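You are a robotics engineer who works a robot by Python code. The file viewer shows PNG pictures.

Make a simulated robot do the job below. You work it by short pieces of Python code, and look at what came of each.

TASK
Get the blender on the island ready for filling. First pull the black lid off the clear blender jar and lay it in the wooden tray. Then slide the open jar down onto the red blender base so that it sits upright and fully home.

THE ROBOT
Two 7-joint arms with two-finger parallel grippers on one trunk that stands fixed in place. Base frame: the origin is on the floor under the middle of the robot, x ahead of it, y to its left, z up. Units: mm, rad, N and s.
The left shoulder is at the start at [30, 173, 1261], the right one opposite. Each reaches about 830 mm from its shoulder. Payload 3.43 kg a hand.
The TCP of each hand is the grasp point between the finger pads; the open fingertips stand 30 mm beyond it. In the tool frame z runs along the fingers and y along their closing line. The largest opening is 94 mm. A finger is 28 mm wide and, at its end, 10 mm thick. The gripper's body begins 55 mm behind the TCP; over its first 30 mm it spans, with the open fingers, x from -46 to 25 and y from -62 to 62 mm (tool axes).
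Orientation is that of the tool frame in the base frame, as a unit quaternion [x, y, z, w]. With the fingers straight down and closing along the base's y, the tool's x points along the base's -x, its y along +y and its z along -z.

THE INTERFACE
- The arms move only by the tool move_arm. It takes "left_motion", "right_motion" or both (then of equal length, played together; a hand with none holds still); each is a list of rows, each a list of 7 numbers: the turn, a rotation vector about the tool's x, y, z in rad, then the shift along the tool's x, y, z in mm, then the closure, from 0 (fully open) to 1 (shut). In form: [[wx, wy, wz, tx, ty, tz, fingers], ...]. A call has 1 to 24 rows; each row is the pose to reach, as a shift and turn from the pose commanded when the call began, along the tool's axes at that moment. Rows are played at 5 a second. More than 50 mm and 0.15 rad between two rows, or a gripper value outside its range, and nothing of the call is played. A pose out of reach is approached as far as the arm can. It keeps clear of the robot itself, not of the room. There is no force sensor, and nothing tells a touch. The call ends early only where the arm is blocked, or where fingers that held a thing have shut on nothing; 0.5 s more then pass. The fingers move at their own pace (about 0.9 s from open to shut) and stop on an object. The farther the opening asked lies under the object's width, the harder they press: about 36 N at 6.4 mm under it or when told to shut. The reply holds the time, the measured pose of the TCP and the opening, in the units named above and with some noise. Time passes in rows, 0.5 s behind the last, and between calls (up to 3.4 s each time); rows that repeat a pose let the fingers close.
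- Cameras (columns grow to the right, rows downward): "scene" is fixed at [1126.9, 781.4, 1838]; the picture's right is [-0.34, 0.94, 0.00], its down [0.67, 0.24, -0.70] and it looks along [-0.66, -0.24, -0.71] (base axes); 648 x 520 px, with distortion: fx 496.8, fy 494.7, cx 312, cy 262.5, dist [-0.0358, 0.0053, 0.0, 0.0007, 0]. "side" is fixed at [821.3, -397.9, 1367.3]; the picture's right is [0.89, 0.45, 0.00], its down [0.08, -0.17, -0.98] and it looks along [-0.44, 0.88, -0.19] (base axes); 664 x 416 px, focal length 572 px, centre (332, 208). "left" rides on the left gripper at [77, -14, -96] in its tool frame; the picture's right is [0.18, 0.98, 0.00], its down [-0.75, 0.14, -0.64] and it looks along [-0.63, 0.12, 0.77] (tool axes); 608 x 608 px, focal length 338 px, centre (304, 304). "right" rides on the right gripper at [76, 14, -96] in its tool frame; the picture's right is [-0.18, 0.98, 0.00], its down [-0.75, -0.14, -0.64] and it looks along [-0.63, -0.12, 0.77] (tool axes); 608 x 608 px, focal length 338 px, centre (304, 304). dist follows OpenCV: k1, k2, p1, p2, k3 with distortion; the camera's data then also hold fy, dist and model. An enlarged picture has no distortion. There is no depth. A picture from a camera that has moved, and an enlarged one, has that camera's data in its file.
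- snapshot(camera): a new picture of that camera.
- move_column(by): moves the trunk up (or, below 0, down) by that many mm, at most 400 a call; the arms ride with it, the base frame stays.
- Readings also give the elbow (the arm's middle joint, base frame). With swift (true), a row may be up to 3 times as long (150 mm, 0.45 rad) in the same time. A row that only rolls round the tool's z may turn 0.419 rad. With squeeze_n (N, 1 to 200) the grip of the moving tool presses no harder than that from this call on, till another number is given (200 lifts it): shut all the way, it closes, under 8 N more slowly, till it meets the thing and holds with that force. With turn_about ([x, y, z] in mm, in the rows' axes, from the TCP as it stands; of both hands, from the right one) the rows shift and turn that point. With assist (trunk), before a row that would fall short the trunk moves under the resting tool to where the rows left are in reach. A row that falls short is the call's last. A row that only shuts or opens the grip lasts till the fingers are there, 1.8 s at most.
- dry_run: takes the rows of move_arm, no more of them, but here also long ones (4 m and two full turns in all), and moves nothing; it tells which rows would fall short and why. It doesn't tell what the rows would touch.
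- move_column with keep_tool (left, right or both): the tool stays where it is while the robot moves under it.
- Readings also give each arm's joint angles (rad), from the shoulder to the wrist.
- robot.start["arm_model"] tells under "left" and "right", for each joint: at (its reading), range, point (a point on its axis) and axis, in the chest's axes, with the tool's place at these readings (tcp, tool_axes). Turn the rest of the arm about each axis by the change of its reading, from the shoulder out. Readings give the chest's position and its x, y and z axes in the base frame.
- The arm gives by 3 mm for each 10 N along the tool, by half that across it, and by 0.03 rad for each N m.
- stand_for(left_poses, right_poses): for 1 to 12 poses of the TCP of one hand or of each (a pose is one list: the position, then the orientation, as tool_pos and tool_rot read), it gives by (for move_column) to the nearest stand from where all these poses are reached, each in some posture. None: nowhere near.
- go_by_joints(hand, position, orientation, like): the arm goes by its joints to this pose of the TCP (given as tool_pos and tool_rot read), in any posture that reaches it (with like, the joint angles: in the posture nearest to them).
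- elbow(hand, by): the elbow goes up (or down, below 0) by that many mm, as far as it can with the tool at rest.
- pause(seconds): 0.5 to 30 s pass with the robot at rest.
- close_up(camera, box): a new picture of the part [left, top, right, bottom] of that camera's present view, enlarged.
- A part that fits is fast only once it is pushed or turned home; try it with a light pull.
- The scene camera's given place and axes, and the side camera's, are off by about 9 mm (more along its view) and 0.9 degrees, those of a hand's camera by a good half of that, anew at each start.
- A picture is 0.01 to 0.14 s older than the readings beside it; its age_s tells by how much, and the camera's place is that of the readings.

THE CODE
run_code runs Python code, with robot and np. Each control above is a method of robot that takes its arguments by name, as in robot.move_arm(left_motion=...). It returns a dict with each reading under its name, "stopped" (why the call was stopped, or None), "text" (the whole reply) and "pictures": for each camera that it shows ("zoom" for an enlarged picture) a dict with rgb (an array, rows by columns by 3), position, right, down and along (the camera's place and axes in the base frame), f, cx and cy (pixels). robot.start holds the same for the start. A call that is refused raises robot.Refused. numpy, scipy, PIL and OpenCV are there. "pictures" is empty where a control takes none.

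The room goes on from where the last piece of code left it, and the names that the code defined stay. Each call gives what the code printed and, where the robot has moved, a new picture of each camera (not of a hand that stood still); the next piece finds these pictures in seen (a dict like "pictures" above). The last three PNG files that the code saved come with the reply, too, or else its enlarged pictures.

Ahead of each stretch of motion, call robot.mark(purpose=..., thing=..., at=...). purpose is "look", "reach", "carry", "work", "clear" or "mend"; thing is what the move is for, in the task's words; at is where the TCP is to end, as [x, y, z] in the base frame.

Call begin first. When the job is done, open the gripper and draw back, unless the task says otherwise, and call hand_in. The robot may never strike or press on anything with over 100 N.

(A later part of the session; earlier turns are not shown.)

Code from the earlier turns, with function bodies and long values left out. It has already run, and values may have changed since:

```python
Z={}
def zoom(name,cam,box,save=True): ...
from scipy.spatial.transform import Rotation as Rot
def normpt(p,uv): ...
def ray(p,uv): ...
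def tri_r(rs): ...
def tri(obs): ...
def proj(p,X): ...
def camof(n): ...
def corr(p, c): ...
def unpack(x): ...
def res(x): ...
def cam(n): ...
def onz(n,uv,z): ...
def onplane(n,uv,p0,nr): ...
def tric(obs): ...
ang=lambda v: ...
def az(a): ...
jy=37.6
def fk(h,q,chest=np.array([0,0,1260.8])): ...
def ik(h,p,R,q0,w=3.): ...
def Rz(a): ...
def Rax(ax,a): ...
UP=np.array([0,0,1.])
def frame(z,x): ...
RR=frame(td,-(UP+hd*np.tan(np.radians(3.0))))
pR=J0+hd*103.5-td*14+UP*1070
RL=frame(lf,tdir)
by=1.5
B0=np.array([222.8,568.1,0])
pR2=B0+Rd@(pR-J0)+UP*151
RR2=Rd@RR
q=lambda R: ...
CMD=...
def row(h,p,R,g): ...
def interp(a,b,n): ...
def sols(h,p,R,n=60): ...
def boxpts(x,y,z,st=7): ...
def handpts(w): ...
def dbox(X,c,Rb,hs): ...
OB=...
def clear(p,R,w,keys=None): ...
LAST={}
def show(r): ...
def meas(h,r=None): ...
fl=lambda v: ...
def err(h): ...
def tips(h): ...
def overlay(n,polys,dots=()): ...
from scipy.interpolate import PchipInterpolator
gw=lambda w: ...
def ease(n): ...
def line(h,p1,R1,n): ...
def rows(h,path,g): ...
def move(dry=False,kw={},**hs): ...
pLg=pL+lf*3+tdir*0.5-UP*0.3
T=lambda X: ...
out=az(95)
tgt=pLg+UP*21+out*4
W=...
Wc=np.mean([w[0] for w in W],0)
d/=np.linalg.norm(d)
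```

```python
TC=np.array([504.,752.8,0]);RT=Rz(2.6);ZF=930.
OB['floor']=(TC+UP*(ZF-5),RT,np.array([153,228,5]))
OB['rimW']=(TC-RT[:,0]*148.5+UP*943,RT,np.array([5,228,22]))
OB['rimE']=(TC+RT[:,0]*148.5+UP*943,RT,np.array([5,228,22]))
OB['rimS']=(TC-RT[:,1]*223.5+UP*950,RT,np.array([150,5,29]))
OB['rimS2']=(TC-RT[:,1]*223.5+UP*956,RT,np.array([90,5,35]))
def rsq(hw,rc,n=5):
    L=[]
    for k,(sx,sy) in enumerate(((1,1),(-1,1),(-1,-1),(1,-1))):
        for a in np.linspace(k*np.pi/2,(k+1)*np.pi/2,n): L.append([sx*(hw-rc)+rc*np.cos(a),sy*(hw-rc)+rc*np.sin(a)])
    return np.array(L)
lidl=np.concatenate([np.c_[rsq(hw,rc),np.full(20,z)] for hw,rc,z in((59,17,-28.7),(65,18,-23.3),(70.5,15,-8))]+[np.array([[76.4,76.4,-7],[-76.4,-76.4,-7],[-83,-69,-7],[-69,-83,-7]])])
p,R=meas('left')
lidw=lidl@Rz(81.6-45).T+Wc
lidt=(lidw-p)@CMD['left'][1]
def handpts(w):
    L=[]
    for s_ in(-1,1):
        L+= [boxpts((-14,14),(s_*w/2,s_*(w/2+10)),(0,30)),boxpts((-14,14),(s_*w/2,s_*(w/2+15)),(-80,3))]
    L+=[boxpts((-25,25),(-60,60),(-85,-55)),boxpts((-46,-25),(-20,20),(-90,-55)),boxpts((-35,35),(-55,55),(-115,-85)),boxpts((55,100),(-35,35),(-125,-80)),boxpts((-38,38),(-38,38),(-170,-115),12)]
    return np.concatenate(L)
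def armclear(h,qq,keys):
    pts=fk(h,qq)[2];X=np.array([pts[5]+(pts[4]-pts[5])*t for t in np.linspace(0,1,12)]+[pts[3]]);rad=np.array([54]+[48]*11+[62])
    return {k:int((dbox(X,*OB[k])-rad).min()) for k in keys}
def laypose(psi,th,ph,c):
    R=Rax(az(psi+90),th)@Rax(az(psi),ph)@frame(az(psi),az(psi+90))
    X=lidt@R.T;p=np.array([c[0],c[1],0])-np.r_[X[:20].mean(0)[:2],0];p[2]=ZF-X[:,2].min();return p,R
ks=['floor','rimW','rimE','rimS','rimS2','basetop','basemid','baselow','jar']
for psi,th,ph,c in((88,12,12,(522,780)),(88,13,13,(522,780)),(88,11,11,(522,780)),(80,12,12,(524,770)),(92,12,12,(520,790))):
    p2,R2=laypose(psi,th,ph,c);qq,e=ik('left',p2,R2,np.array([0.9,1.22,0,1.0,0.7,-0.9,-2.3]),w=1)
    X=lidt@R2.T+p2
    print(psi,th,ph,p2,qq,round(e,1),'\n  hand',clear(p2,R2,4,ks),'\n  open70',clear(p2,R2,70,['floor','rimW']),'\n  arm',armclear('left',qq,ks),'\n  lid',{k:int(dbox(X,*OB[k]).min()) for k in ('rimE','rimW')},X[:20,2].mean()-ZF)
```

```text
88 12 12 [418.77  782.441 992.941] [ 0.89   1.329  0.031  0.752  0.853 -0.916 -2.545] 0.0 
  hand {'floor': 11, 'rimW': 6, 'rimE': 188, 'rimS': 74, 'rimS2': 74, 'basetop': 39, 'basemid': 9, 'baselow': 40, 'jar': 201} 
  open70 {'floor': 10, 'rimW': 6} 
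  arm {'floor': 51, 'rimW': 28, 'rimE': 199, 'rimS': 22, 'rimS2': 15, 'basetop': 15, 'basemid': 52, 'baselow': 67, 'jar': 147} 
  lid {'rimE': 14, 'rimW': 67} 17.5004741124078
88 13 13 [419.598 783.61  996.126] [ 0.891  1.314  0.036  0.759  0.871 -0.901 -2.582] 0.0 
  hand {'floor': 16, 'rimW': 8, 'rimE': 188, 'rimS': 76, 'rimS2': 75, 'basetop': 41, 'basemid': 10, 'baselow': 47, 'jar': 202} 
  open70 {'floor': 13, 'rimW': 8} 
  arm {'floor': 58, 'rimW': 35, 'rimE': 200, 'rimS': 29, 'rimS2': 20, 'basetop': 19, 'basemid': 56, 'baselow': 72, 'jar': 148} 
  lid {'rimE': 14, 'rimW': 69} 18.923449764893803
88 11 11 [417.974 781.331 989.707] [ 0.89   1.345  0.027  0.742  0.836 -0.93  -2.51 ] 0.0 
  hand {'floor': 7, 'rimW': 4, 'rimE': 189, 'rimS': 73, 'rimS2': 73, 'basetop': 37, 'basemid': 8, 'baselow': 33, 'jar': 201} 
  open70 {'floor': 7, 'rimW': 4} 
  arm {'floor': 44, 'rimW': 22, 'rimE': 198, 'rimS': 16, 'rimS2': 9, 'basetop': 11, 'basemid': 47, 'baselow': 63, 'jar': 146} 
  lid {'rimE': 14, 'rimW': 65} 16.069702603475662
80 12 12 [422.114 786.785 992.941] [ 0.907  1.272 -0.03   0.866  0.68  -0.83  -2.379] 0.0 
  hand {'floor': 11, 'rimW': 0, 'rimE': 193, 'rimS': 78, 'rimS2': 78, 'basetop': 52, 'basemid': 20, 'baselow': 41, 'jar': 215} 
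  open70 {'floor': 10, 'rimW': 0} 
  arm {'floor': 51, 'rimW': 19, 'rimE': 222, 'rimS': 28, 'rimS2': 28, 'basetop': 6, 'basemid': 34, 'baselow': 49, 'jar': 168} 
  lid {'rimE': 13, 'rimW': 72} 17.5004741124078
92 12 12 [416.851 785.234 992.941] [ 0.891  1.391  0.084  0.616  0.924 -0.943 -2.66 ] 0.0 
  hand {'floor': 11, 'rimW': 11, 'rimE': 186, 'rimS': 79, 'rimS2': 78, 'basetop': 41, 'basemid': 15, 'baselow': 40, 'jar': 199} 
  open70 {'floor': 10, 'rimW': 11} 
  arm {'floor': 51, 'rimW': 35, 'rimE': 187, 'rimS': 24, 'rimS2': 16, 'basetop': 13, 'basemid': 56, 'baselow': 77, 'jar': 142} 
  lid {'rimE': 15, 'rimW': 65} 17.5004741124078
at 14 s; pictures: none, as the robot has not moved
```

```python
for k in ('basetop','basemid','baselow'): OB.pop(k,None)
bk=[]
for i,zt in enumerate((955,980,1005,1030,1052,1072)):
    hw=94-(zt-12-950)*(94-57)/122 if i else 95
    OB['b%d'%i]=(B0+UP*(zt+921)/2,Rz(by),np.array([hw,hw+3,(zt-921)/2]));bk.append('b%d'%i)
OB['boss']=(B0+UP*1080,Rz(by),np.array([37,37,8.]));bk.append('boss')
print('base foot',onz('sc_base',(88,420),921),onz('sc_base',(428,498),921),onz('si_base',(375,375),921))
ks=['rimW','rimE','rimS','rimS2','jar']+bk
outl=[]
for psi in (84,88,92,96,100,105):
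  for th,ph in ((12,12),(13,12)):
    for cx in (505,512,518):
      for cy in (720,740,760,780):
        p2,R2=laypose(psi,th,ph,(cx,cy))
        if np.linalg.norm(p2-205*R2[:,2]-[30,173.4,1261])>610: continue
        qq,e=ik('left',p2,R2,np.array([0.9,1.3,0,0.8,0.85,-0.9,-2.5]),w=1)
        X=lidt@R2.T+p2
        a=clear(p2,R2,70,ks);b=armclear('left',qq,ks);c=dbox(X,*OB['rimE']).min()
        outl.append((min(min(a.values()),min(b.values())-3,c),psi,th,ph,cx,cy,min(a,key=a.get),min(a.values()),min(b,key=b.get),min(b.values()),int(c),qq.round(2)))
for o in sorted(outl,key=lambda o:-o[0])[:10]: print(o)
```

```text
base foot [309.247 463.307 921.   ] [305.019 651.93  921.   ] [306.151 464.26  921.   ]
(9, 92, 13, 12, 518, 780, 'rimW', 9, 'rimS2', 13, 18, array([ 0.87,  1.33,  0.04,  0.74,  0.95, -0.96, -2.6 ]))
(6, 96, 13, 12, 512, 780, 'rimW', 10, 'rimS2', 9, 24, array([ 0.86,  1.34,  0.06,  0.72,  1.  , -1.03, -2.63]))
(5, 92, 12, 12, 518, 780, 'rimW', 8, 'rimS2', 8, 18, array([ 0.87,  1.34,  0.03,  0.73,  0.93, -0.97, -2.59]))
(5, 96, 13, 12, 518, 780, 'rimW', 15, 'rimS2', 8, 18, array([ 0.86,  1.37,  0.07,  0.67,  1.01, -1.02, -2.67]))
(4, 88, 13, 12, 518, 780, 'rimW', 4, 'rimS2', 20, 18, array([ 0.89,  1.3 ,  0.01,  0.79,  0.87, -0.9 , -2.53]))
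(4, 92, 13, 12, 512, 780, 'rimW', 4, 'rimS2', 13, 24, array([ 0.88,  1.31,  0.03,  0.79,  0.93, -0.97, -2.57]))
(3, 88, 13, 12, 518, 760, 'rimW', 3, 'rimS2', 7, 19, array([ 0.87,  1.25,  0.  ,  0.93,  0.85, -0.97, -2.46]))
(3, 96, 13, 12, 505, 780, 'rimW', 3, 'rimS2', 9, 31, array([ 0.87,  1.32,  0.05,  0.78,  0.99, -1.04, -2.6 ]))
(2, 84, 13, 12, 518, 760, 'rimW', 2, 'rimS2', 16, 19, array([ 0.88,  1.23, -0.01,  0.96,  0.76, -0.92, -2.41]))
(2, 84, 13, 12, 518, 780, 'rimW', 2, 'b5', 22, 18, array([ 0.91,  1.28, -0.01,  0.82,  0.79, -0.84, -2.47]))
at 14 s; pictures: none, as the robot has not moved
```

```python
psi,th,ph=92,14,12
p2,R2=laypose(psi,th,ph,(522,790))
p0,R0=CMD['left'];w0=p0-205*R0[:,2];w1=p2+UP*35-205*R2[:,2]
n=22;ts=np.arange(1,n+1)/n
fz=PchipInterpolator([0,.15,.4,1],[w0[2],w0[2]+18,w0[2]+20,w1[2]])
ss=lambda t,a,b:(lambda u:u*u*(3-2*u))(np.clip((t-a)/(b-a),0,1))
path=[]
for t in ts:
    u=ss(t,0.02,1);ps=jy-45+(psi-jy+45)*u;k=ss(t,.4,1)
    R_=Rax(az(ps+90),th*k)@Rax(az(ps),ph*k)@frame(az(ps),az(ps+90))
    w=w0+(w1-w0)*u;w[2]=w0[2]+20*ss(t,0,.2)+(w1[2]-w0[2]-20)*ss(t,.42,1);w[0]-=25*np.sin(np.pi*u)
    path.append((w+205*R_[:,2],R_))
qq=np.array(LAST['left_joint angles'])
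for p_,R_ in path:
    qq,e=ik('left',p_,R_,qq);X=lidt@R_.T+p_
    a=clear(p_,R_,4,ks);b=armclear('left',qq,ks)
    print(p_.round(),min(a.values()),min(b,key=b.get),min(b.values()),{k:int(dbox(X,*OB[k]).min()) for k in('jar','rimE','floor')})
mv=dict(left=(path,1.0))
t1_=move(dry=True,left=(path+[(p2,R2)],1.0))
if 'every row' in t1_:
    robot.mark(purpose='carry',thing='black lid to the wooden tray',at=fl(p2))
    move(**mv)
    zoom('sc_i','scene',[265,230,540,470])
    zoom('si_i','side',[230,190,530,380])
```

```text
[ 605.  511. 1181.] 21 b5 106 {'jar': 9, 'rimE': 206, 'floor': 235}
[ 605.  516. 1187.] 28 b5 109 {'jar': 15, 'rimE': 210, 'floor': 240}
[ 604.  526. 1194.] 39 b5 113 {'jar': 22, 'rimE': 214, 'floor': 245}
[ 603.  540. 1198.] 53 b5 115 {'jar': 26, 'rimE': 215, 'floor': 247}
[ 600.  557. 1199.] 65 b5 114 {'jar': 26, 'rimE': 214, 'floor': 246}
[ 596.  577. 1199.] 76 b5 113 {'jar': 26, 'rimE': 214, 'floor': 246}
[ 589.  600. 1199.] 90 b5 111 {'jar': 26, 'rimE': 213, 'floor': 246}
[ 581.  624. 1199.] 107 b5 110 {'jar': 27, 'rimE': 213, 'floor': 246}
[ 570.  648. 1199.] 125 b5 109 {'jar': 40, 'rimE': 213, 'floor': 246}
[ 558.  672. 1196.] 142 b5 108 {'jar': 61, 'rimE': 208, 'floor': 243}
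[ 544.  695. 1189.] 134 b5 105 {'jar': 86, 'rimE': 199, 'floor': 234}
[ 528.  717. 1177.] 126 b5 101 {'jar': 109, 'rimE': 183, 'floor': 218}
[ 512.  735. 1162.] 115 b5 95 {'jar': 129, 'rimE': 164, 'floor': 199}
[ 496.  751. 1144.] 101 b5 90 {'jar': 149, 'rimE': 142, 'floor': 176}
[ 481.  763. 1125.] 86 b5 87 {'jar': 169, 'rimE': 119, 'floor': 152}
[ 466.  773. 1106.] 73 b5 84 {'jar': 187, 'rimE': 95, 'floor': 128}
[ 453.  779. 1087.] 62 b5 80 {'jar': 202, 'rimE': 73, 'floor': 104}
[ 441.  783. 1069.] 51 rimS2 74 {'jar': 214, 'rimE': 57, 'floor': 82}
[ 432.  785. 1053.] 43 rimS2 65 {'jar': 224, 'rimE': 44, 'floor': 63}
[ 425.  786. 1041.] 38 rimS2 57 {'jar': 230, 'rimE': 31, 'floor': 48}
[ 420.  787. 1033.] 33 rimS2 53 {'jar': 234, 'rimE': 23, 'floor': 38}
[ 419.  787. 1030.] 32 rimS2 51 {'jar': 236, 'rimE': 21, 'floor': 35}
dry: every row is in reach
None | time_s: 19.0
left_tool_pos: [418.7, 786.1, 1031.1]
left_tool_rot: [0.068, 0.786, 0.61, -0.076]
left_width: 4.2
left_joint angles: [0.866, 1.243, 0.042, 0.778, 1.002, -0.934, -2.67]
left_elbow: [238.1, 421.7, 1244.3]
right_tool_pos: [654.2, 303.6, 1069.6]
right_tool_rot: [-0.2, 0.674, 0.251, 0.665]
right_width: 17.4
right_joint angles: [-0.524, 1.787, -0.007, 0.623, -0.164, -0.646, -0.091]
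right_elbow: [297.0, 2.9, 1214.4]
left joints allow a turn about the tool's z of: [0.349, -6.283]
trunk travel left (down, up): [-378.0, 32.0]
chest position: [-1.5, 0.9, 1260.8]
chest axes: [[1.0, 0.0, 0.0003], [0.0, 1.0, 0.0], [-0.0003, 0.0, 1.0]]
left err [-0.095 -0.72   0.747] [-0.152  0.04   0.146]
sc_i (520, 648, 3) {'position': array([1126.9,  781.4, 1838. ]), 'right': array([-0.343,  0.939,  0.   ]), 'down': array([ 0.667,  0.244, -0.704]), 'along': array([-0.661, -0.242, -0.71 ]), 'f': 1058.5, 'cx': 128.5, 'cy': 69.8, 'age_s': 0.053}
si_i (416, 664, 3) {'position': array([ 821.3, -397.9, 1367.3]), 'right': array([0.894, 0.448, 0.   ]), 'down': array([ 0.085, -0.169, -0.982]), 'along': array([-0.44 ,  0.878, -0.189]), 'f': 1251.2, 'cx': 226.9, 'cy': 39.4, 'age_s': 0.072}
at 19 s; pictures: scene, left, side, sc_i.png, si_i.png
```

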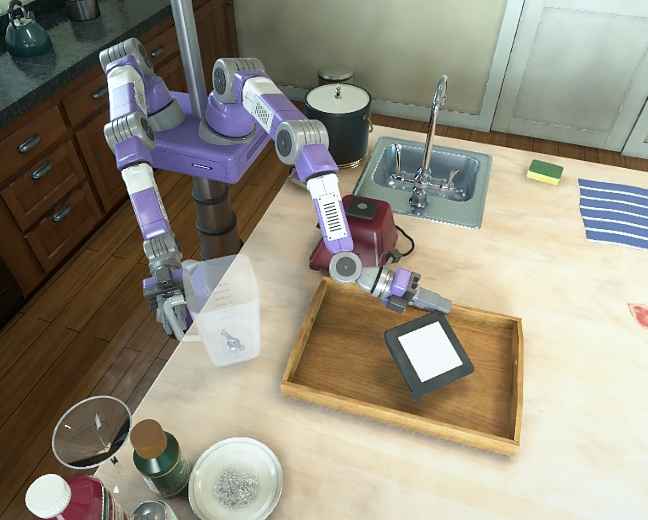

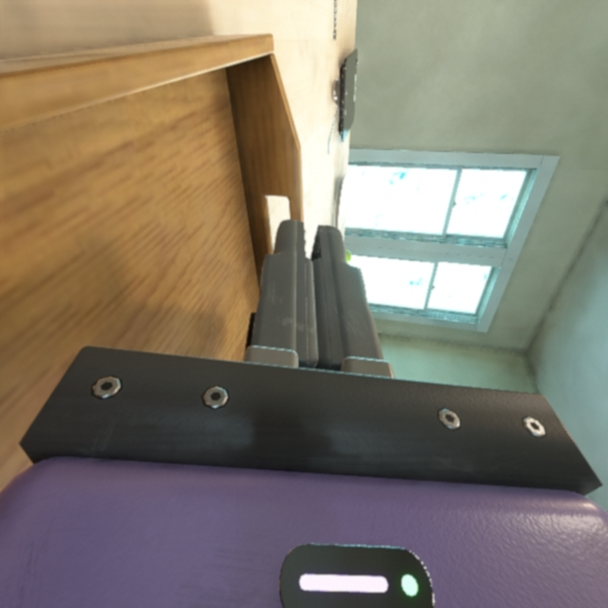

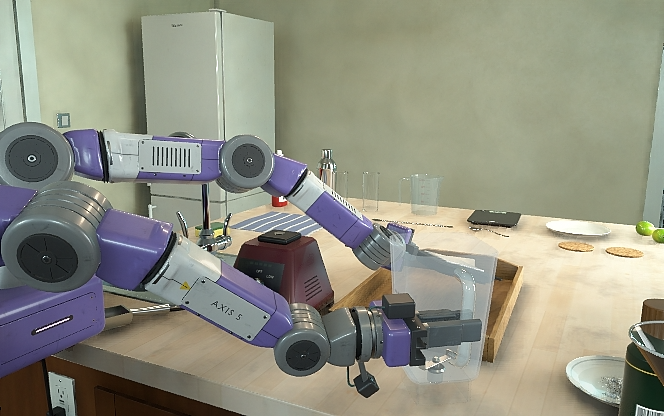

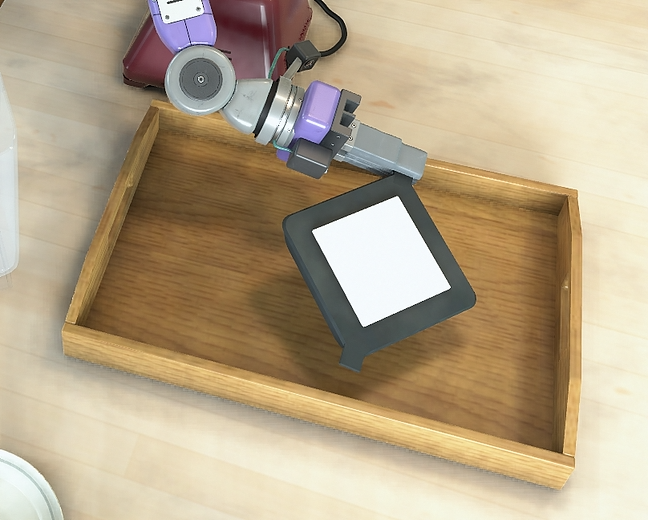

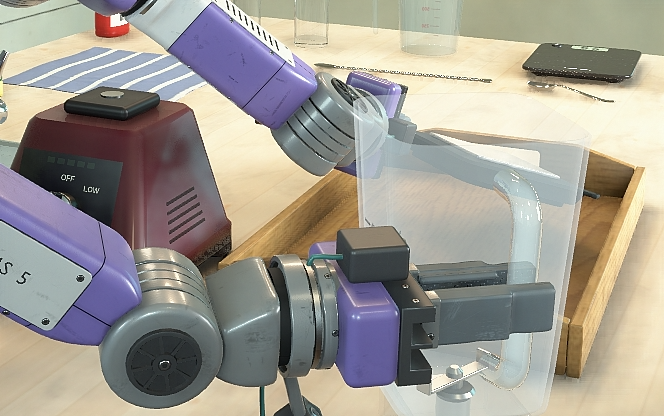

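```python
Z['l_j']=seen['left']
p,R=meas('left')
Wt=[np.array(v) for v in([-178.64,8.716,9.936],[-108.695,7.556,-58.109],[-41.417,7.494,12.122],[-111.64,7.885,79.338])]
print([proj(cam('sc_i'),p+R@v) for v in Wt],'seen (364,327),(312,230),(398,196),(451,287)')
print('floor corner',tric([('l_j',(226,67)),('sc_tray',(578,177))]),'top corner',tric([('l_j',(272,35)),('sc_tray',(602,149))]))
print('floor on N wall',[onplane('l_j',uv,TC+RT[:,1]*218.5,RT[:,1]) for uv in((226,67),(240,170),(253,260),(273,53))])
print('far tab',tric([('sc_i',(351,367)),('si_i',(596,195))]),p+R@np.array([-218,2,9]))
zoom('l_k','left',[190,20,330,160])
zoom('sc_k','scene',[480,300,540,355])
```

```text
[array([364.526, 326.974]), array([312.63 , 230.353]), array([398.767, 196.453]), array([451.148, 288.874])] seen (364,327),(312,230),(398,196),(451,287)
floor corner (array([357.289, 961.438, 933.387]), [1.4, 1.4]) top corner (array([341.092, 974.715, 964.112]), [0.3, 0.3])
floor on N wall [array([358.434, 964.915, 930.689]), array([431.362, 968.227, 928.967]), array([523.013, 972.389, 927.659]), array([351.12 , 964.583, 966.974])]
far tab (array([629.151, 791.955, 987.123]), [0.6, 0.6]) [632.238 792.225 986.679]
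l_k (608, 608, 3) {'position': array([ 345.3,  691.8, 1055.6]), 'right': array([0.017, 0.243, 0.97 ]), 'down': array([ 0.79 , -0.598,  0.136]), 'along': array([ 0.613,  0.764, -0.203]), 'f': 1468.3, 'cx': 495.1, 'cy': 1233.4, 'age_s': 0.034}
sc_k (520, 648, 3) {'position': array([1126.9,  781.4, 1838. ]), 'right': array([-0.343,  0.939,  0.   ]), 'down': array([ 0.667,  0.244, -0.704]), 'along': array([-0.661, -0.242, -0.71 ]), 'f': 4623.3, 'cx': -1529.5, 'cy': -351.6, 'age_s': 0.053}
at 19 s; pictures: l_k.png, sc_k.png
```

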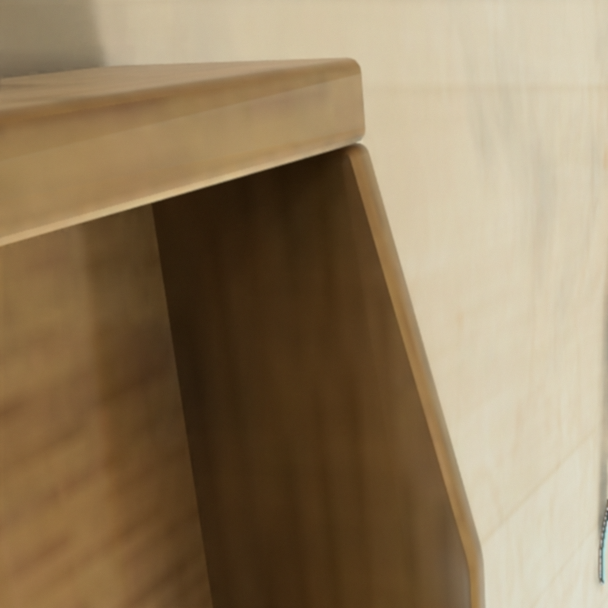

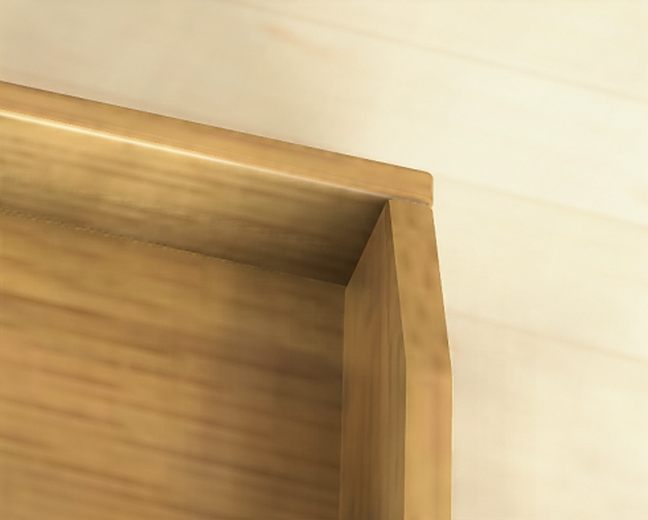

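```python
p2b=p2-UP*0.5
path=line('left',p2b,R2,6)+[(p2b,R2)]*8
g=[1.0]*6+[gw(w) for w in np.linspace(14,84,8)]
robot.mark(purpose='carry',thing='lay the black lid in the wooden tray',at=fl(p2b))
move(left=(path,g))
zoom('sc_l','scene',[340,260,500,420])
zoom('l_l','left',[100,150,400,450])
```

```text
None | time_s: 22.7
left_tool_pos: [417.1, 786.3, 993.9]
left_tool_rot: [0.066, 0.785, 0.611, -0.075]
left_width: 83.9
left_joint angles: [0.874, 1.374, 0.038, 0.618, 1.009, -0.908, -2.688]
left_elbow: [238.1, 415.4, 1203.1]
right_tool_pos: [654.2, 303.5, 1069.6]
right_tool_rot: [-0.201, 0.674, 0.252, 0.664]
right_width: 17.4
right_joint angles: [-0.524, 1.787, -0.007, 0.621, -0.166, -0.646, -0.091]
right_elbow: [297.0, 2.9, 1214.4]
left joints allow a turn about the tool's z of: [0.349, -6.109]
trunk travel left (down, up): [-378.0, 32.0]
chest position: [-1.5, 0.8, 1260.8]
chest axes: [[1.0, 0.0, 0.0003], [0.0, 1.0, 0.0001], [-0.0003, -0.0001, 1.0]]
left err [-1.695 -0.52  -0.953] [ 0.017 -0.19   0.24 ]
sc_l (520, 648, 3) {'position': array([1126.9,  781.4, 1838. ]), 'right': array([-0.343,  0.939,  0.   ]), 'down': array([ 0.667,  0.244, -0.704]), 'along': array([-0.661, -0.242, -0.71 ]), 'f': 1593.9, 'cx': -24.8, 'cy': 8.1, 'age_s': 0.088}
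l_l (608, 608, 3) {'position': array([ 343.8,  689.7, 1018.9]), 'right': array([0.013, 0.242, 0.97 ]), 'down': array([ 0.789, -0.598,  0.139]), 'along': array([ 0.614,  0.764, -0.199]), 'f': 685.2, 'cx': 413.4, 'cy': 312.1, 'age_s': 0.036}
at 23 s; pictures: scene, left, side, sc_l.png, l_l.png
```

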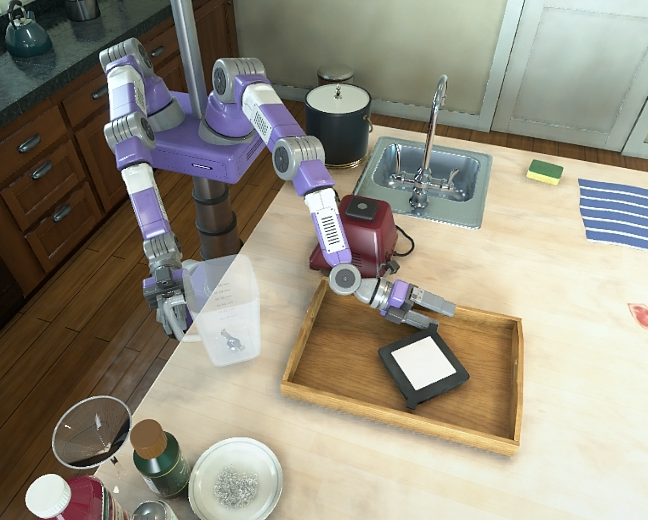

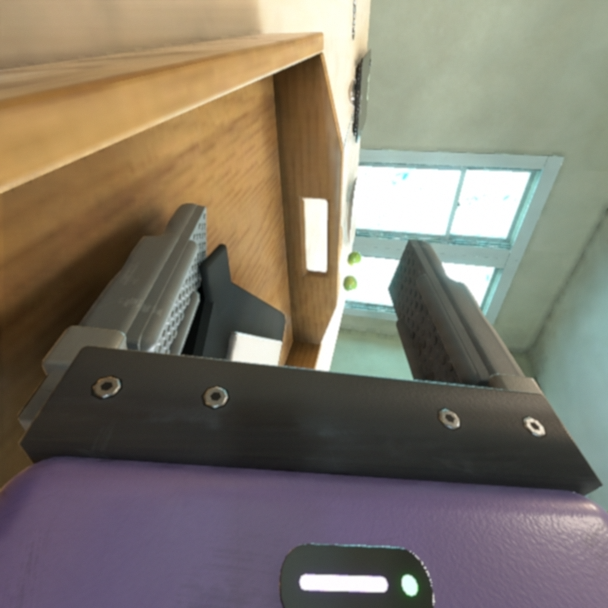

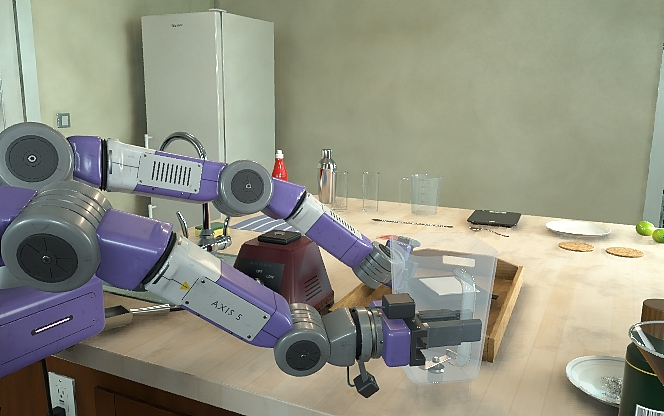

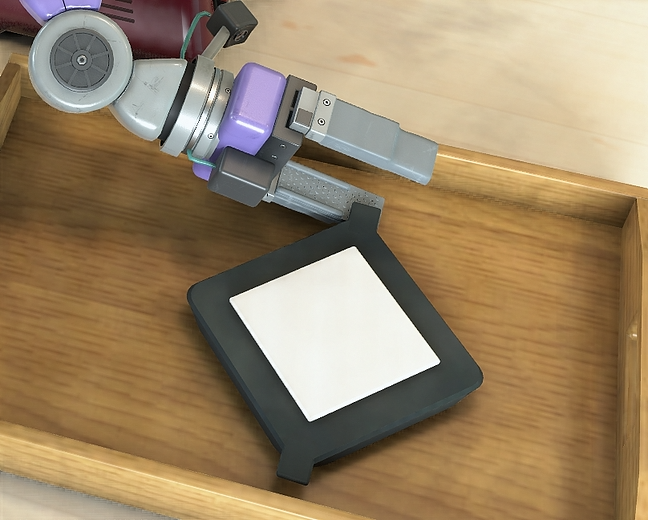

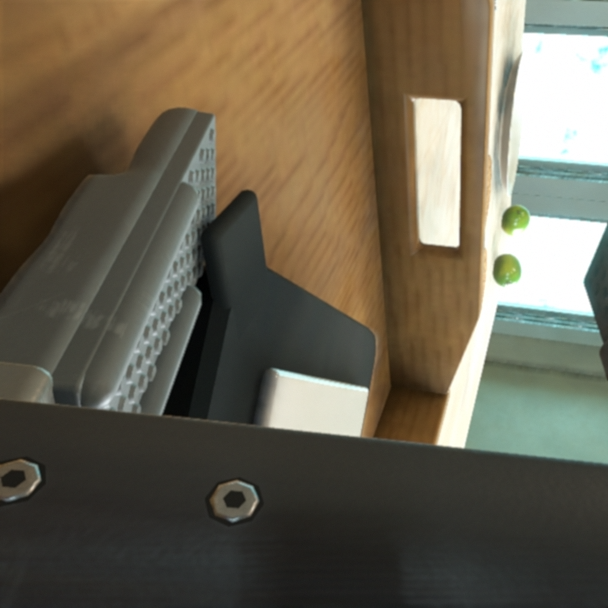

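```python
for z in (958.7,):
    Wl=[onz('sc_l',uv,z) for uv in((308,420),(229,297),(355,246),(440,362))];print(Wl,[np.linalg.norm(Wl[i]-Wl[i-1]) for i in range(4)])
Lc=np.mean(Wl,0);ly=ang(Wl[2]-Wl[0])-45
OB['lid']=(Lc-UP*13,Rz(ly),np.array([68,68,14]));OB['tabs']=(Lc-UP*6.8,Rz(ly+45),np.array([108,10,2]))
Rdown=np.diag([-1.,1,-1]);park=np.array([40,540,1375.])
back=-az(92)
p0,R0=CMD['left']
path=[(p0+back*b+UP*u,R0) for b,u in((5,0),(15,0),(26,0.5),(36,3),(43,14),(47,40),(50,80))]
pa=path[-1][0]
c1=pa+np.array([0,-10,190.]);c2=np.array([250,660,1375.])
bez=lambda t:(1-t)**3*pa+3*(1-t)**2*t*c1+3*(1-t)*t*t*c2+t**3*park
tt=np.linspace(0,1,400);PP=np.array([bez(t) for t in tt]);S=np.r_[0,np.cumsum(np.linalg.norm(np.diff(PP,axis=0),axis=1))]
st=np.r_[np.ones(13),.85,.65,.4,.15];u=np.cumsum(st)/st.sum();print(S[-1],S[-1]/st.sum())
rv=Rot.from_matrix(R0.T@Rdown).as_rotvec()
for a in u: path.append((bez(np.interp(a*S[-1],S,tt)),R0@Rot.from_rotvec(rv*a).as_matrix()))
qq=np.array(LAST['left_joint angles']);k2=['rimW','rimS','rimS2','jar']+bk
for p_,R_ in path:
    qq,e=ik('left',p_,R_,qq)
    a=clear(p_,R_,84,k2);b=armclear('left',qq,k2)
    print(p_.round(),min(a,key=a.get),min(a.values()),min(b,key=b.get),min(b.values()),clear(p_,R_,84,['lid','tabs','floor']),qq.round(2),fk('left',qq)[2][3].round())
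move(dry=True,left=(path,gw(84)))
```

```text
[array([589.624, 786.536, 958.7  ]), array([517.217, 720.018, 958.7  ]), array([449.668, 790.628, 958.7  ]), array([521.709, 857.199, 958.7  ])] [np.float64(98.00888226544316), np.float64(98.32251907794945), np.float64(97.71722123303267), np.float64(98.09023178973507)]
582.743971967018 38.72052969880518
[419. 782. 995.] rimW 14 rimS2 20 {'lid': 1, 'tabs': 0, 'floor': 5} [ 0.87  1.36  0.03  0.66  1.   -0.92 -2.66] [ 239.  416. 1209.]
[419. 772. 995.] rimW 14 rimS2 14 {'lid': 0, 'tabs': 1, 'floor': 5} [ 0.86  1.32  0.03  0.75  0.98 -0.96 -2.61] [ 241.  417. 1220.]
[420. 761. 995.] rimW 14 rimS2 8 {'lid': 7, 'tabs': 2, 'floor': 5} [ 0.84  1.29  0.02  0.83  0.96 -0.99 -2.57] [ 243.  417. 1232.]
[420. 751. 998.] rimW 15 rimS2 6 {'lid': 14, 'tabs': 12, 'floor': 8} [ 0.83  1.26  0.02  0.91  0.96 -1.02 -2.53] [ 244.  416. 1242.]
[ 420.  744. 1009.] b2 20 rimS2 14 {'lid': 18, 'tabs': 19, 'floor': 19} [ 0.82  1.21  0.02  0.98  0.95 -1.05 -2.51] [ 245.  417. 1258.]
[ 420.  740. 1035.] b3 27 rimS2 40 {'lid': 29, 'tabs': 33, 'floor': 45} [ 0.81  1.13  0.02  1.07  0.96 -1.06 -2.51] [ 242.  417. 1285.]
[ 421.  737. 1075.] b5 39 rimS2 79 {'lid': 61, 'tabs': 67, 'floor': 85} [ 0.79  1.02  0.03  1.17  0.98 -1.07 -2.54] [ 236.  416. 1321.]
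[ 418.  734. 1113.] b5 66 jar 108 {'lid': 98, 'tabs': 105, 'floor': 122} [ 0.8   0.89  0.08  1.24  1.09 -1.02 -2.65] [ 222.  415. 1360.]
[ 411.  729. 1151.] b5 102 jar 131 {'lid': 137, 'tabs': 143, 'floor': 159} [ 0.81  0.76  0.13  1.3   1.22 -0.98 -2.78] [ 204.  412. 1396.]
[ 398.  722. 1187.] b5 127 jar 166 {'lid': 177, 'tabs': 181, 'floor': 195} [ 0.84  0.64  0.18  1.34  1.36 -0.96 -2.92] [ 182.  406. 1428.]
[ 380.  714. 1220.] b5 137 jar 202 {'lid': 216, 'tabs': 219, 'floor': 228} [ 0.73  0.51 -0.01  1.42  1.56 -0.85 -3.  ] [ 171.  382. 1465.]
[ 358.  703. 1250.] b5 146 jar 232 {'lid': 255, 'tabs': 256, 'floor': 259} [ 0.84  0.39  0.14  1.55  1.57 -0.87 -3.  ] [ 137.  376. 1490.]
[ 333.  691. 1277.] b5 157 boss 250 {'lid': 293, 'tabs': 293, 'floor': 287} [ 1.12  0.29  0.47  1.66  1.57 -0.92 -3.  ] [  98.  374. 1507.]
[ 304.  677. 1299.] boss 167 boss 267 {'lid': 331, 'tabs': 329, 'floor': 314} [ 1.6   0.27  1.03  1.75  1.57 -1.02 -3.  ] [  57.  376. 1513.]
[ 274.  663. 1319.] boss 179 boss 287 {'lid': 368, 'tabs': 364, 'floor': 341} [ 2.02  0.35  1.56  1.83  1.57 -1.17 -3.  ] [  13.  386. 1505.]
[ 243.  647. 1335.] boss 194 boss 313 {'lid': 404, 'tabs': 400, 'floor': 367} [ 2.16  0.53  1.88  1.88  1.57 -1.42 -3.  ] [ -27.  409. 1477.]
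[ 210.  631. 1348.] boss 209 boss 339 {'lid': 439, 'tabs': 434, 'floor': 392} [ 2.08  0.79  2.13  1.89  1.57 -1.8  -3.  ] [ -49.  446. 1418.]
[ 177.  614. 1358.] boss 223 b5 328 {'lid': 466, 'tabs': 462, 'floor': 417} [ 2.07  0.91  2.3   1.89  1.65 -2.01 -3.  ] [ -62.  458. 1387.]
[ 143.  597. 1366.] boss 236 b5 346 {'lid': 491, 'tabs': 487, 'floor': 442} [ 2.17  0.93  2.4   1.91  1.78 -2.01 -3.  ] [ -88.  447. 1389.]
[ 109.  579. 1371.] boss 252 b5 358 {'lid': 516, 'tabs': 511, 'floor': 467} [ 2.25  0.96  2.47  1.92  1.9  -2.01 -3.  ] [-109.  439. 1386.]
[  80.  563. 1374.] boss 267 b5 354 {'lid': 538, 'tabs': 532, 'floor': 488} [ 2.25  0.99  2.49  1.91  1.96 -2.01 -3.  ] [-113.  440. 1377.]
[  59.  551. 1375.] boss 279 b5 351 {'lid': 555, 'tabs': 548, 'floor': 503} [ 2.25  1.02  2.5   1.9   2.02 -2.01 -3.  ] [-117.  442. 1369.]
[  45.  543. 1375.] boss 286 b5 348 {'lid': 565, 'tabs': 558, 'floor': 511} [ 2.25  1.04  2.51  1.9   2.05 -2.01 -3.  ] [-119.  443. 1363.]
[  40.  540. 1375.] boss 288 b5 347 {'lid': 569, 'tabs': 562, 'floor': 514} [ 2.25  1.04  2.51  1.89  2.06 -2.01 -3.  ] [-120.  443. 1361.]
dry: left hand would fall short: row 11, 12, 13, 14, 15, 16, 17, 18, 19, 20, 21, 22, 23, 24 (row 11: joint 7 at its end (1 is at the shoulder); short by 11.0 mm and 0.035 rad; another posture of the arm reaches the last pose; with assist the robot looks for a place from which the rows are in reach)
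at 23 s; pictures: scene, side
```

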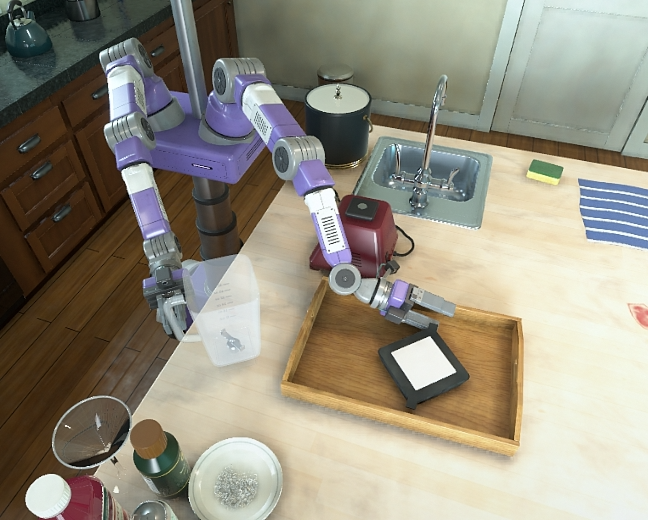

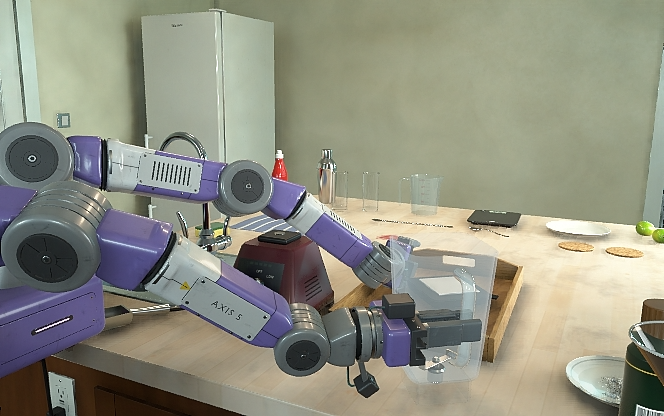

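```python
path=[(p0+back*b+UP*u,Rax(az(182),a)@R0) for b,u,a in((5,0,.3),(15,0.5,1),(26,1,1.8),(36,4,2.3),(43,15,2.5),(47,42,2.5),(50,82,2.5),(52,125,2.5),(54,160,2.5),(55,180,2.5))]
qq=np.array(LAST['left_joint angles'])
for p_,R_ in path: qq,e=ik('left',p_,R_,qq)
qP,e=ik('left',park,Rdown,np.array([1.5,-0.1,0,1.55,0,1.35,1.5]),w=1);print(qP,e,fk('left',qP)[2][3])
qP2,e=ik('left',park,Rdown,np.array([1.5,-0.1,0,1.55,0,1.35,-1.5]),w=1);print(qP2,e,fk('left',qP2)[2][3])
for t in np.linspace(0,1,11):
    p_,R_,pts=fk('left',qq+(qP2-qq)*t);a=clear(p_,R_,94,k2);print(p_.round(),min(a.values()),pts[3].round())
move(dry=True,left=(path,gw(84)))
```

```text
[ 0.924 -0.286 -0.412  1.585 -0.192  1.476 -1.356] 0.016194623558537378 [ -17.39   245.885 1573.433]
[ 1.509 -0.251 -0.013  1.585 -0.02   1.459 -1.524] 0.0006020114036993793 [  26.68   240.575 1578.154]
[ 421.  732. 1175.] 119 [ 212.  406. 1396.]
[ 417.  762. 1208.] 142 [ 183.  411. 1420.]
[ 406.  780. 1239.] 164 [ 155.  411. 1444.]
[ 387.  784. 1266.] 185 [ 128.  404. 1466.]
[ 359.  777. 1286.] 201 [ 103.  393. 1488.]
[ 322.  761. 1301.] 202 [  80.  377. 1509.]
[ 275.  735. 1312.] 195 [  61.  356. 1527.]
[ 219.  700. 1321.] 187 [  45.  331. 1544.]
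[ 159.  656. 1333.] 199 [  34.  303. 1558.]
[  97.  603. 1351.] 238 [  28.  273. 1570.]
[  40.  540. 1375.] 288 [  27.  241. 1578.]
dry: every row is in reach
at 23 s; pictures: scene, side
```

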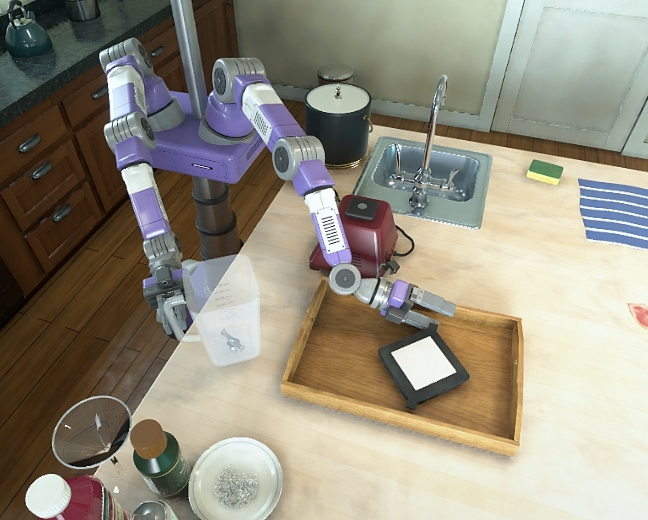

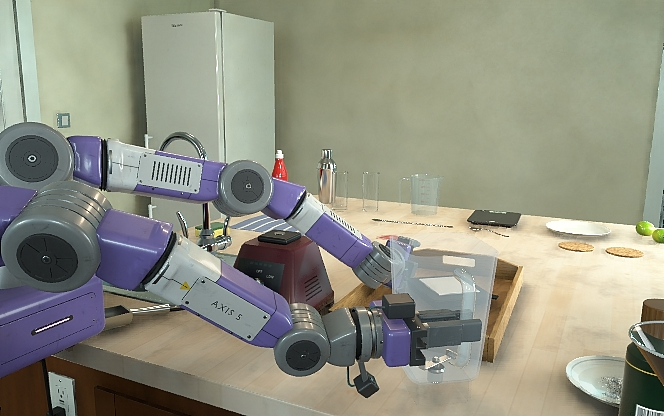

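```python
robot.mark(purpose='clear',thing='black lid in the wooden tray',at=fl(park))
r=move(left=(path,[gw(84)]*6+[0.0]*4))
zoom('sc_m','scene',[265,260,540,470])
```

```text
None | time_s: 25.2
left_tool_pos: [420.5, 733.4, 1176.0]
left_tool_rot: [0.071, 0.799, 0.593, -0.074]
left_width: 93.6
left_joint angles: [0.771, 0.775, 0.086, 1.281, 1.108, -1.044, -2.731]
left_elbow: [210.1, 406.2, 1397.1]
right_tool_pos: [654.0, 303.4, 1069.6]
right_tool_rot: [-0.201, 0.674, 0.251, 0.665]
right_width: 17.4
right_joint angles: [-0.524, 1.794, -0.007, 0.614, -0.162, -0.646, -0.093]
right_elbow: [295.9, 6.0, 1213.5]
left joints allow a turn about the tool's z of: [0.349, -6.283]
trunk travel left (down, up): [-378.0, 32.0]
chest position: [-0.1, -0.2, 1261.6]
chest axes: [[1.0, 0.0, 0.0003], [0.0, 1.0, 0.0001], [-0.0003, -0.0001, 1.0]]
left err [-0.215  1.546  1.147] [-0.134  0.179 -0.019]
sc_m (520, 648, 3) {'position': array([1126.9,  781.4, 1838. ]), 'right': array([-0.343,  0.939,  0.   ]), 'down': array([ 0.667,  0.244, -0.704]), 'along': array([-0.661, -0.242, -0.71 ]), 'f': 1157.2, 'cx': 110.3, 'cy': 16.9, 'age_s': 0.073}
at 25 s; pictures: scene, left, side, sc_m.png
```

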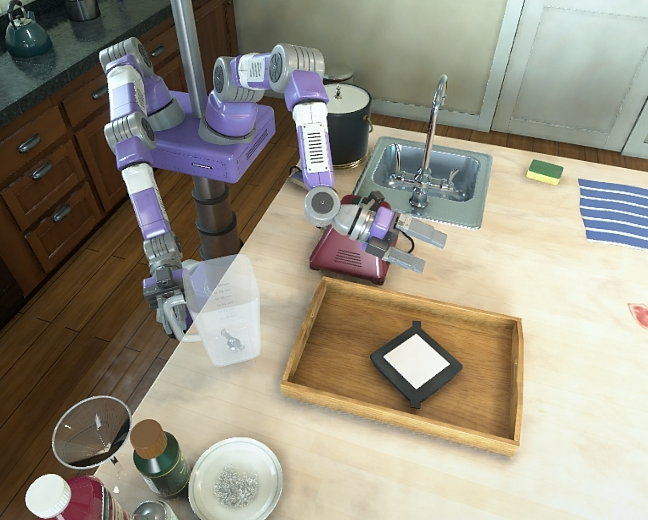

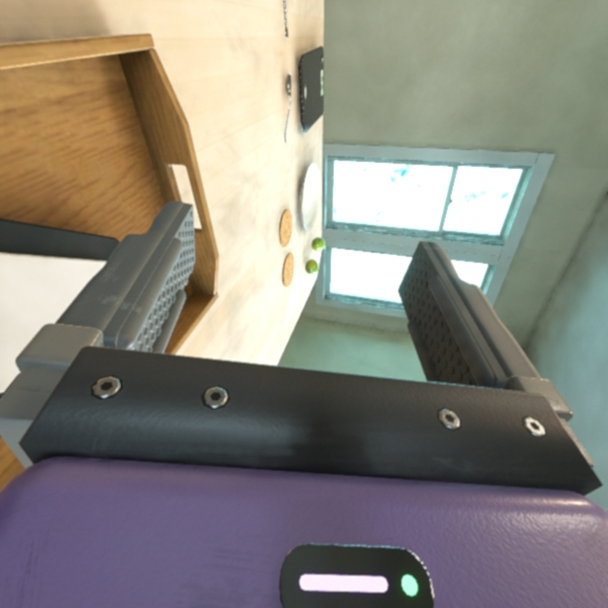

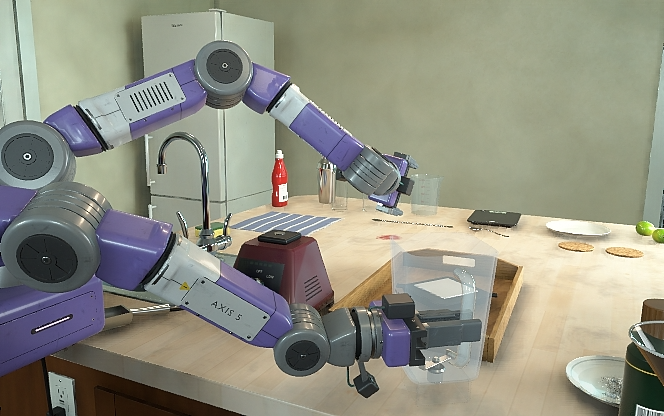

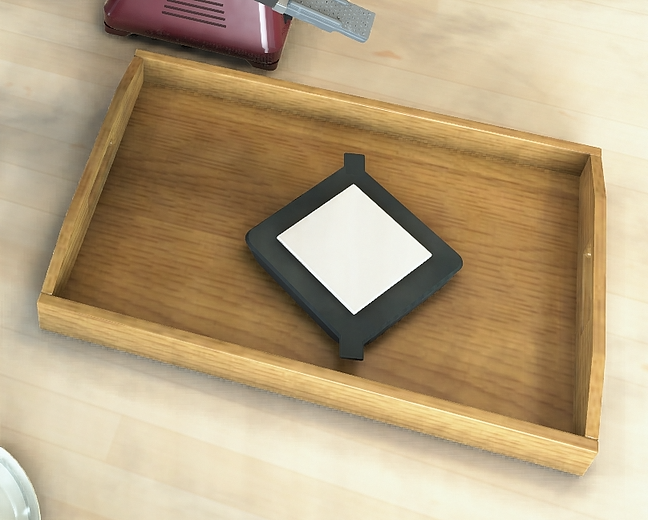

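```python
r=robot.go_by_joints(hand='left',position=fl(park),orientation=fl(q(Rdown)),like=fl(qP2));show(r);CMD['left']=(park,Rdown);err('left')
move(dry=True,right=([(pR+UP*100,RR),(pR2+UP*35,RR2),(pR2,RR2),(pR2-UP*10,RR2)],1.0))
zoom('l_b2','left',[245,215,355,325])
zoom('sc_n','scene',[150,235,290,375])
zoom('si_n','side',[355,230,535,410])
```

```text
None | time_s: 29.6
left_tool_pos: [40.8, 539.7, 1375.2]
left_tool_rot: [0.002, 1.0, 0.003, 0.001]
left_width: 93.6
left_joint angles: [1.426, -0.253, -0.07, 1.587, -0.04, 1.454, -1.504]
left_elbow: [22.6, 242.6, 1578.5]
right_tool_pos: [654.2, 302.8, 1070.6]
right_tool_rot: [-0.201, 0.673, 0.251, 0.666]
right_width: 17.4
right_joint angles: [-0.524, 1.792, -0.005, 0.618, -0.162, -0.648, -0.094]
right_elbow: [295.9, 6.0, 1213.5]
trunk travel left (down, up): [-378.0, 32.0]
chest position: [-0.1, -0.3, 1260.5]
chest axes: [[1.0, 0.0, 0.0004], [0.0, 1.0, 0.0002], [-0.0004, -0.0002, 1.0]]
left err [ 0.8 -0.3  0.2] [ 0.344 -0.115 -0.229]
dry: every row is in reach
l_b2 (608, 608, 3) {'position': array([ -34.9,  525.8, 1470.4]), 'right': array([-0.179,  0.984,  0.004]), 'down': array([0.752, 0.134, 0.646]), 'along': array([ 0.635,  0.118, -0.764]), 'f': 1868.7, 'cx': 326.1, 'cy': 491.9, 'age_s': 0.046}
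sc_n (520, 648, 3) {'position': array([1126.9,  781.4, 1838. ]), 'right': array([-0.343,  0.939,  0.   ]), 'down': array([ 0.667,  0.244, -0.704]), 'along': array([-0.661, -0.242, -0.71 ]), 'f': 1826.4, 'cx': 664.0, 'cy': 101.8, 'age_s': 0.098}
si_n (416, 664, 3) {'position': array([ 821.3, -397.9, 1367.3]), 'right': array([0.894, 0.448, 0.   ]), 'down': array([ 0.085, -0.169, -0.982]), 'along': array([-0.44 ,  0.878, -0.189]), 'f': 1320.7, 'cx': 70.8, 'cy': -50.8, 'age_s': 0.05}
at 30 s; pictures: scene, left, side, l_b2.png, sc_n.png, si_n.png
```

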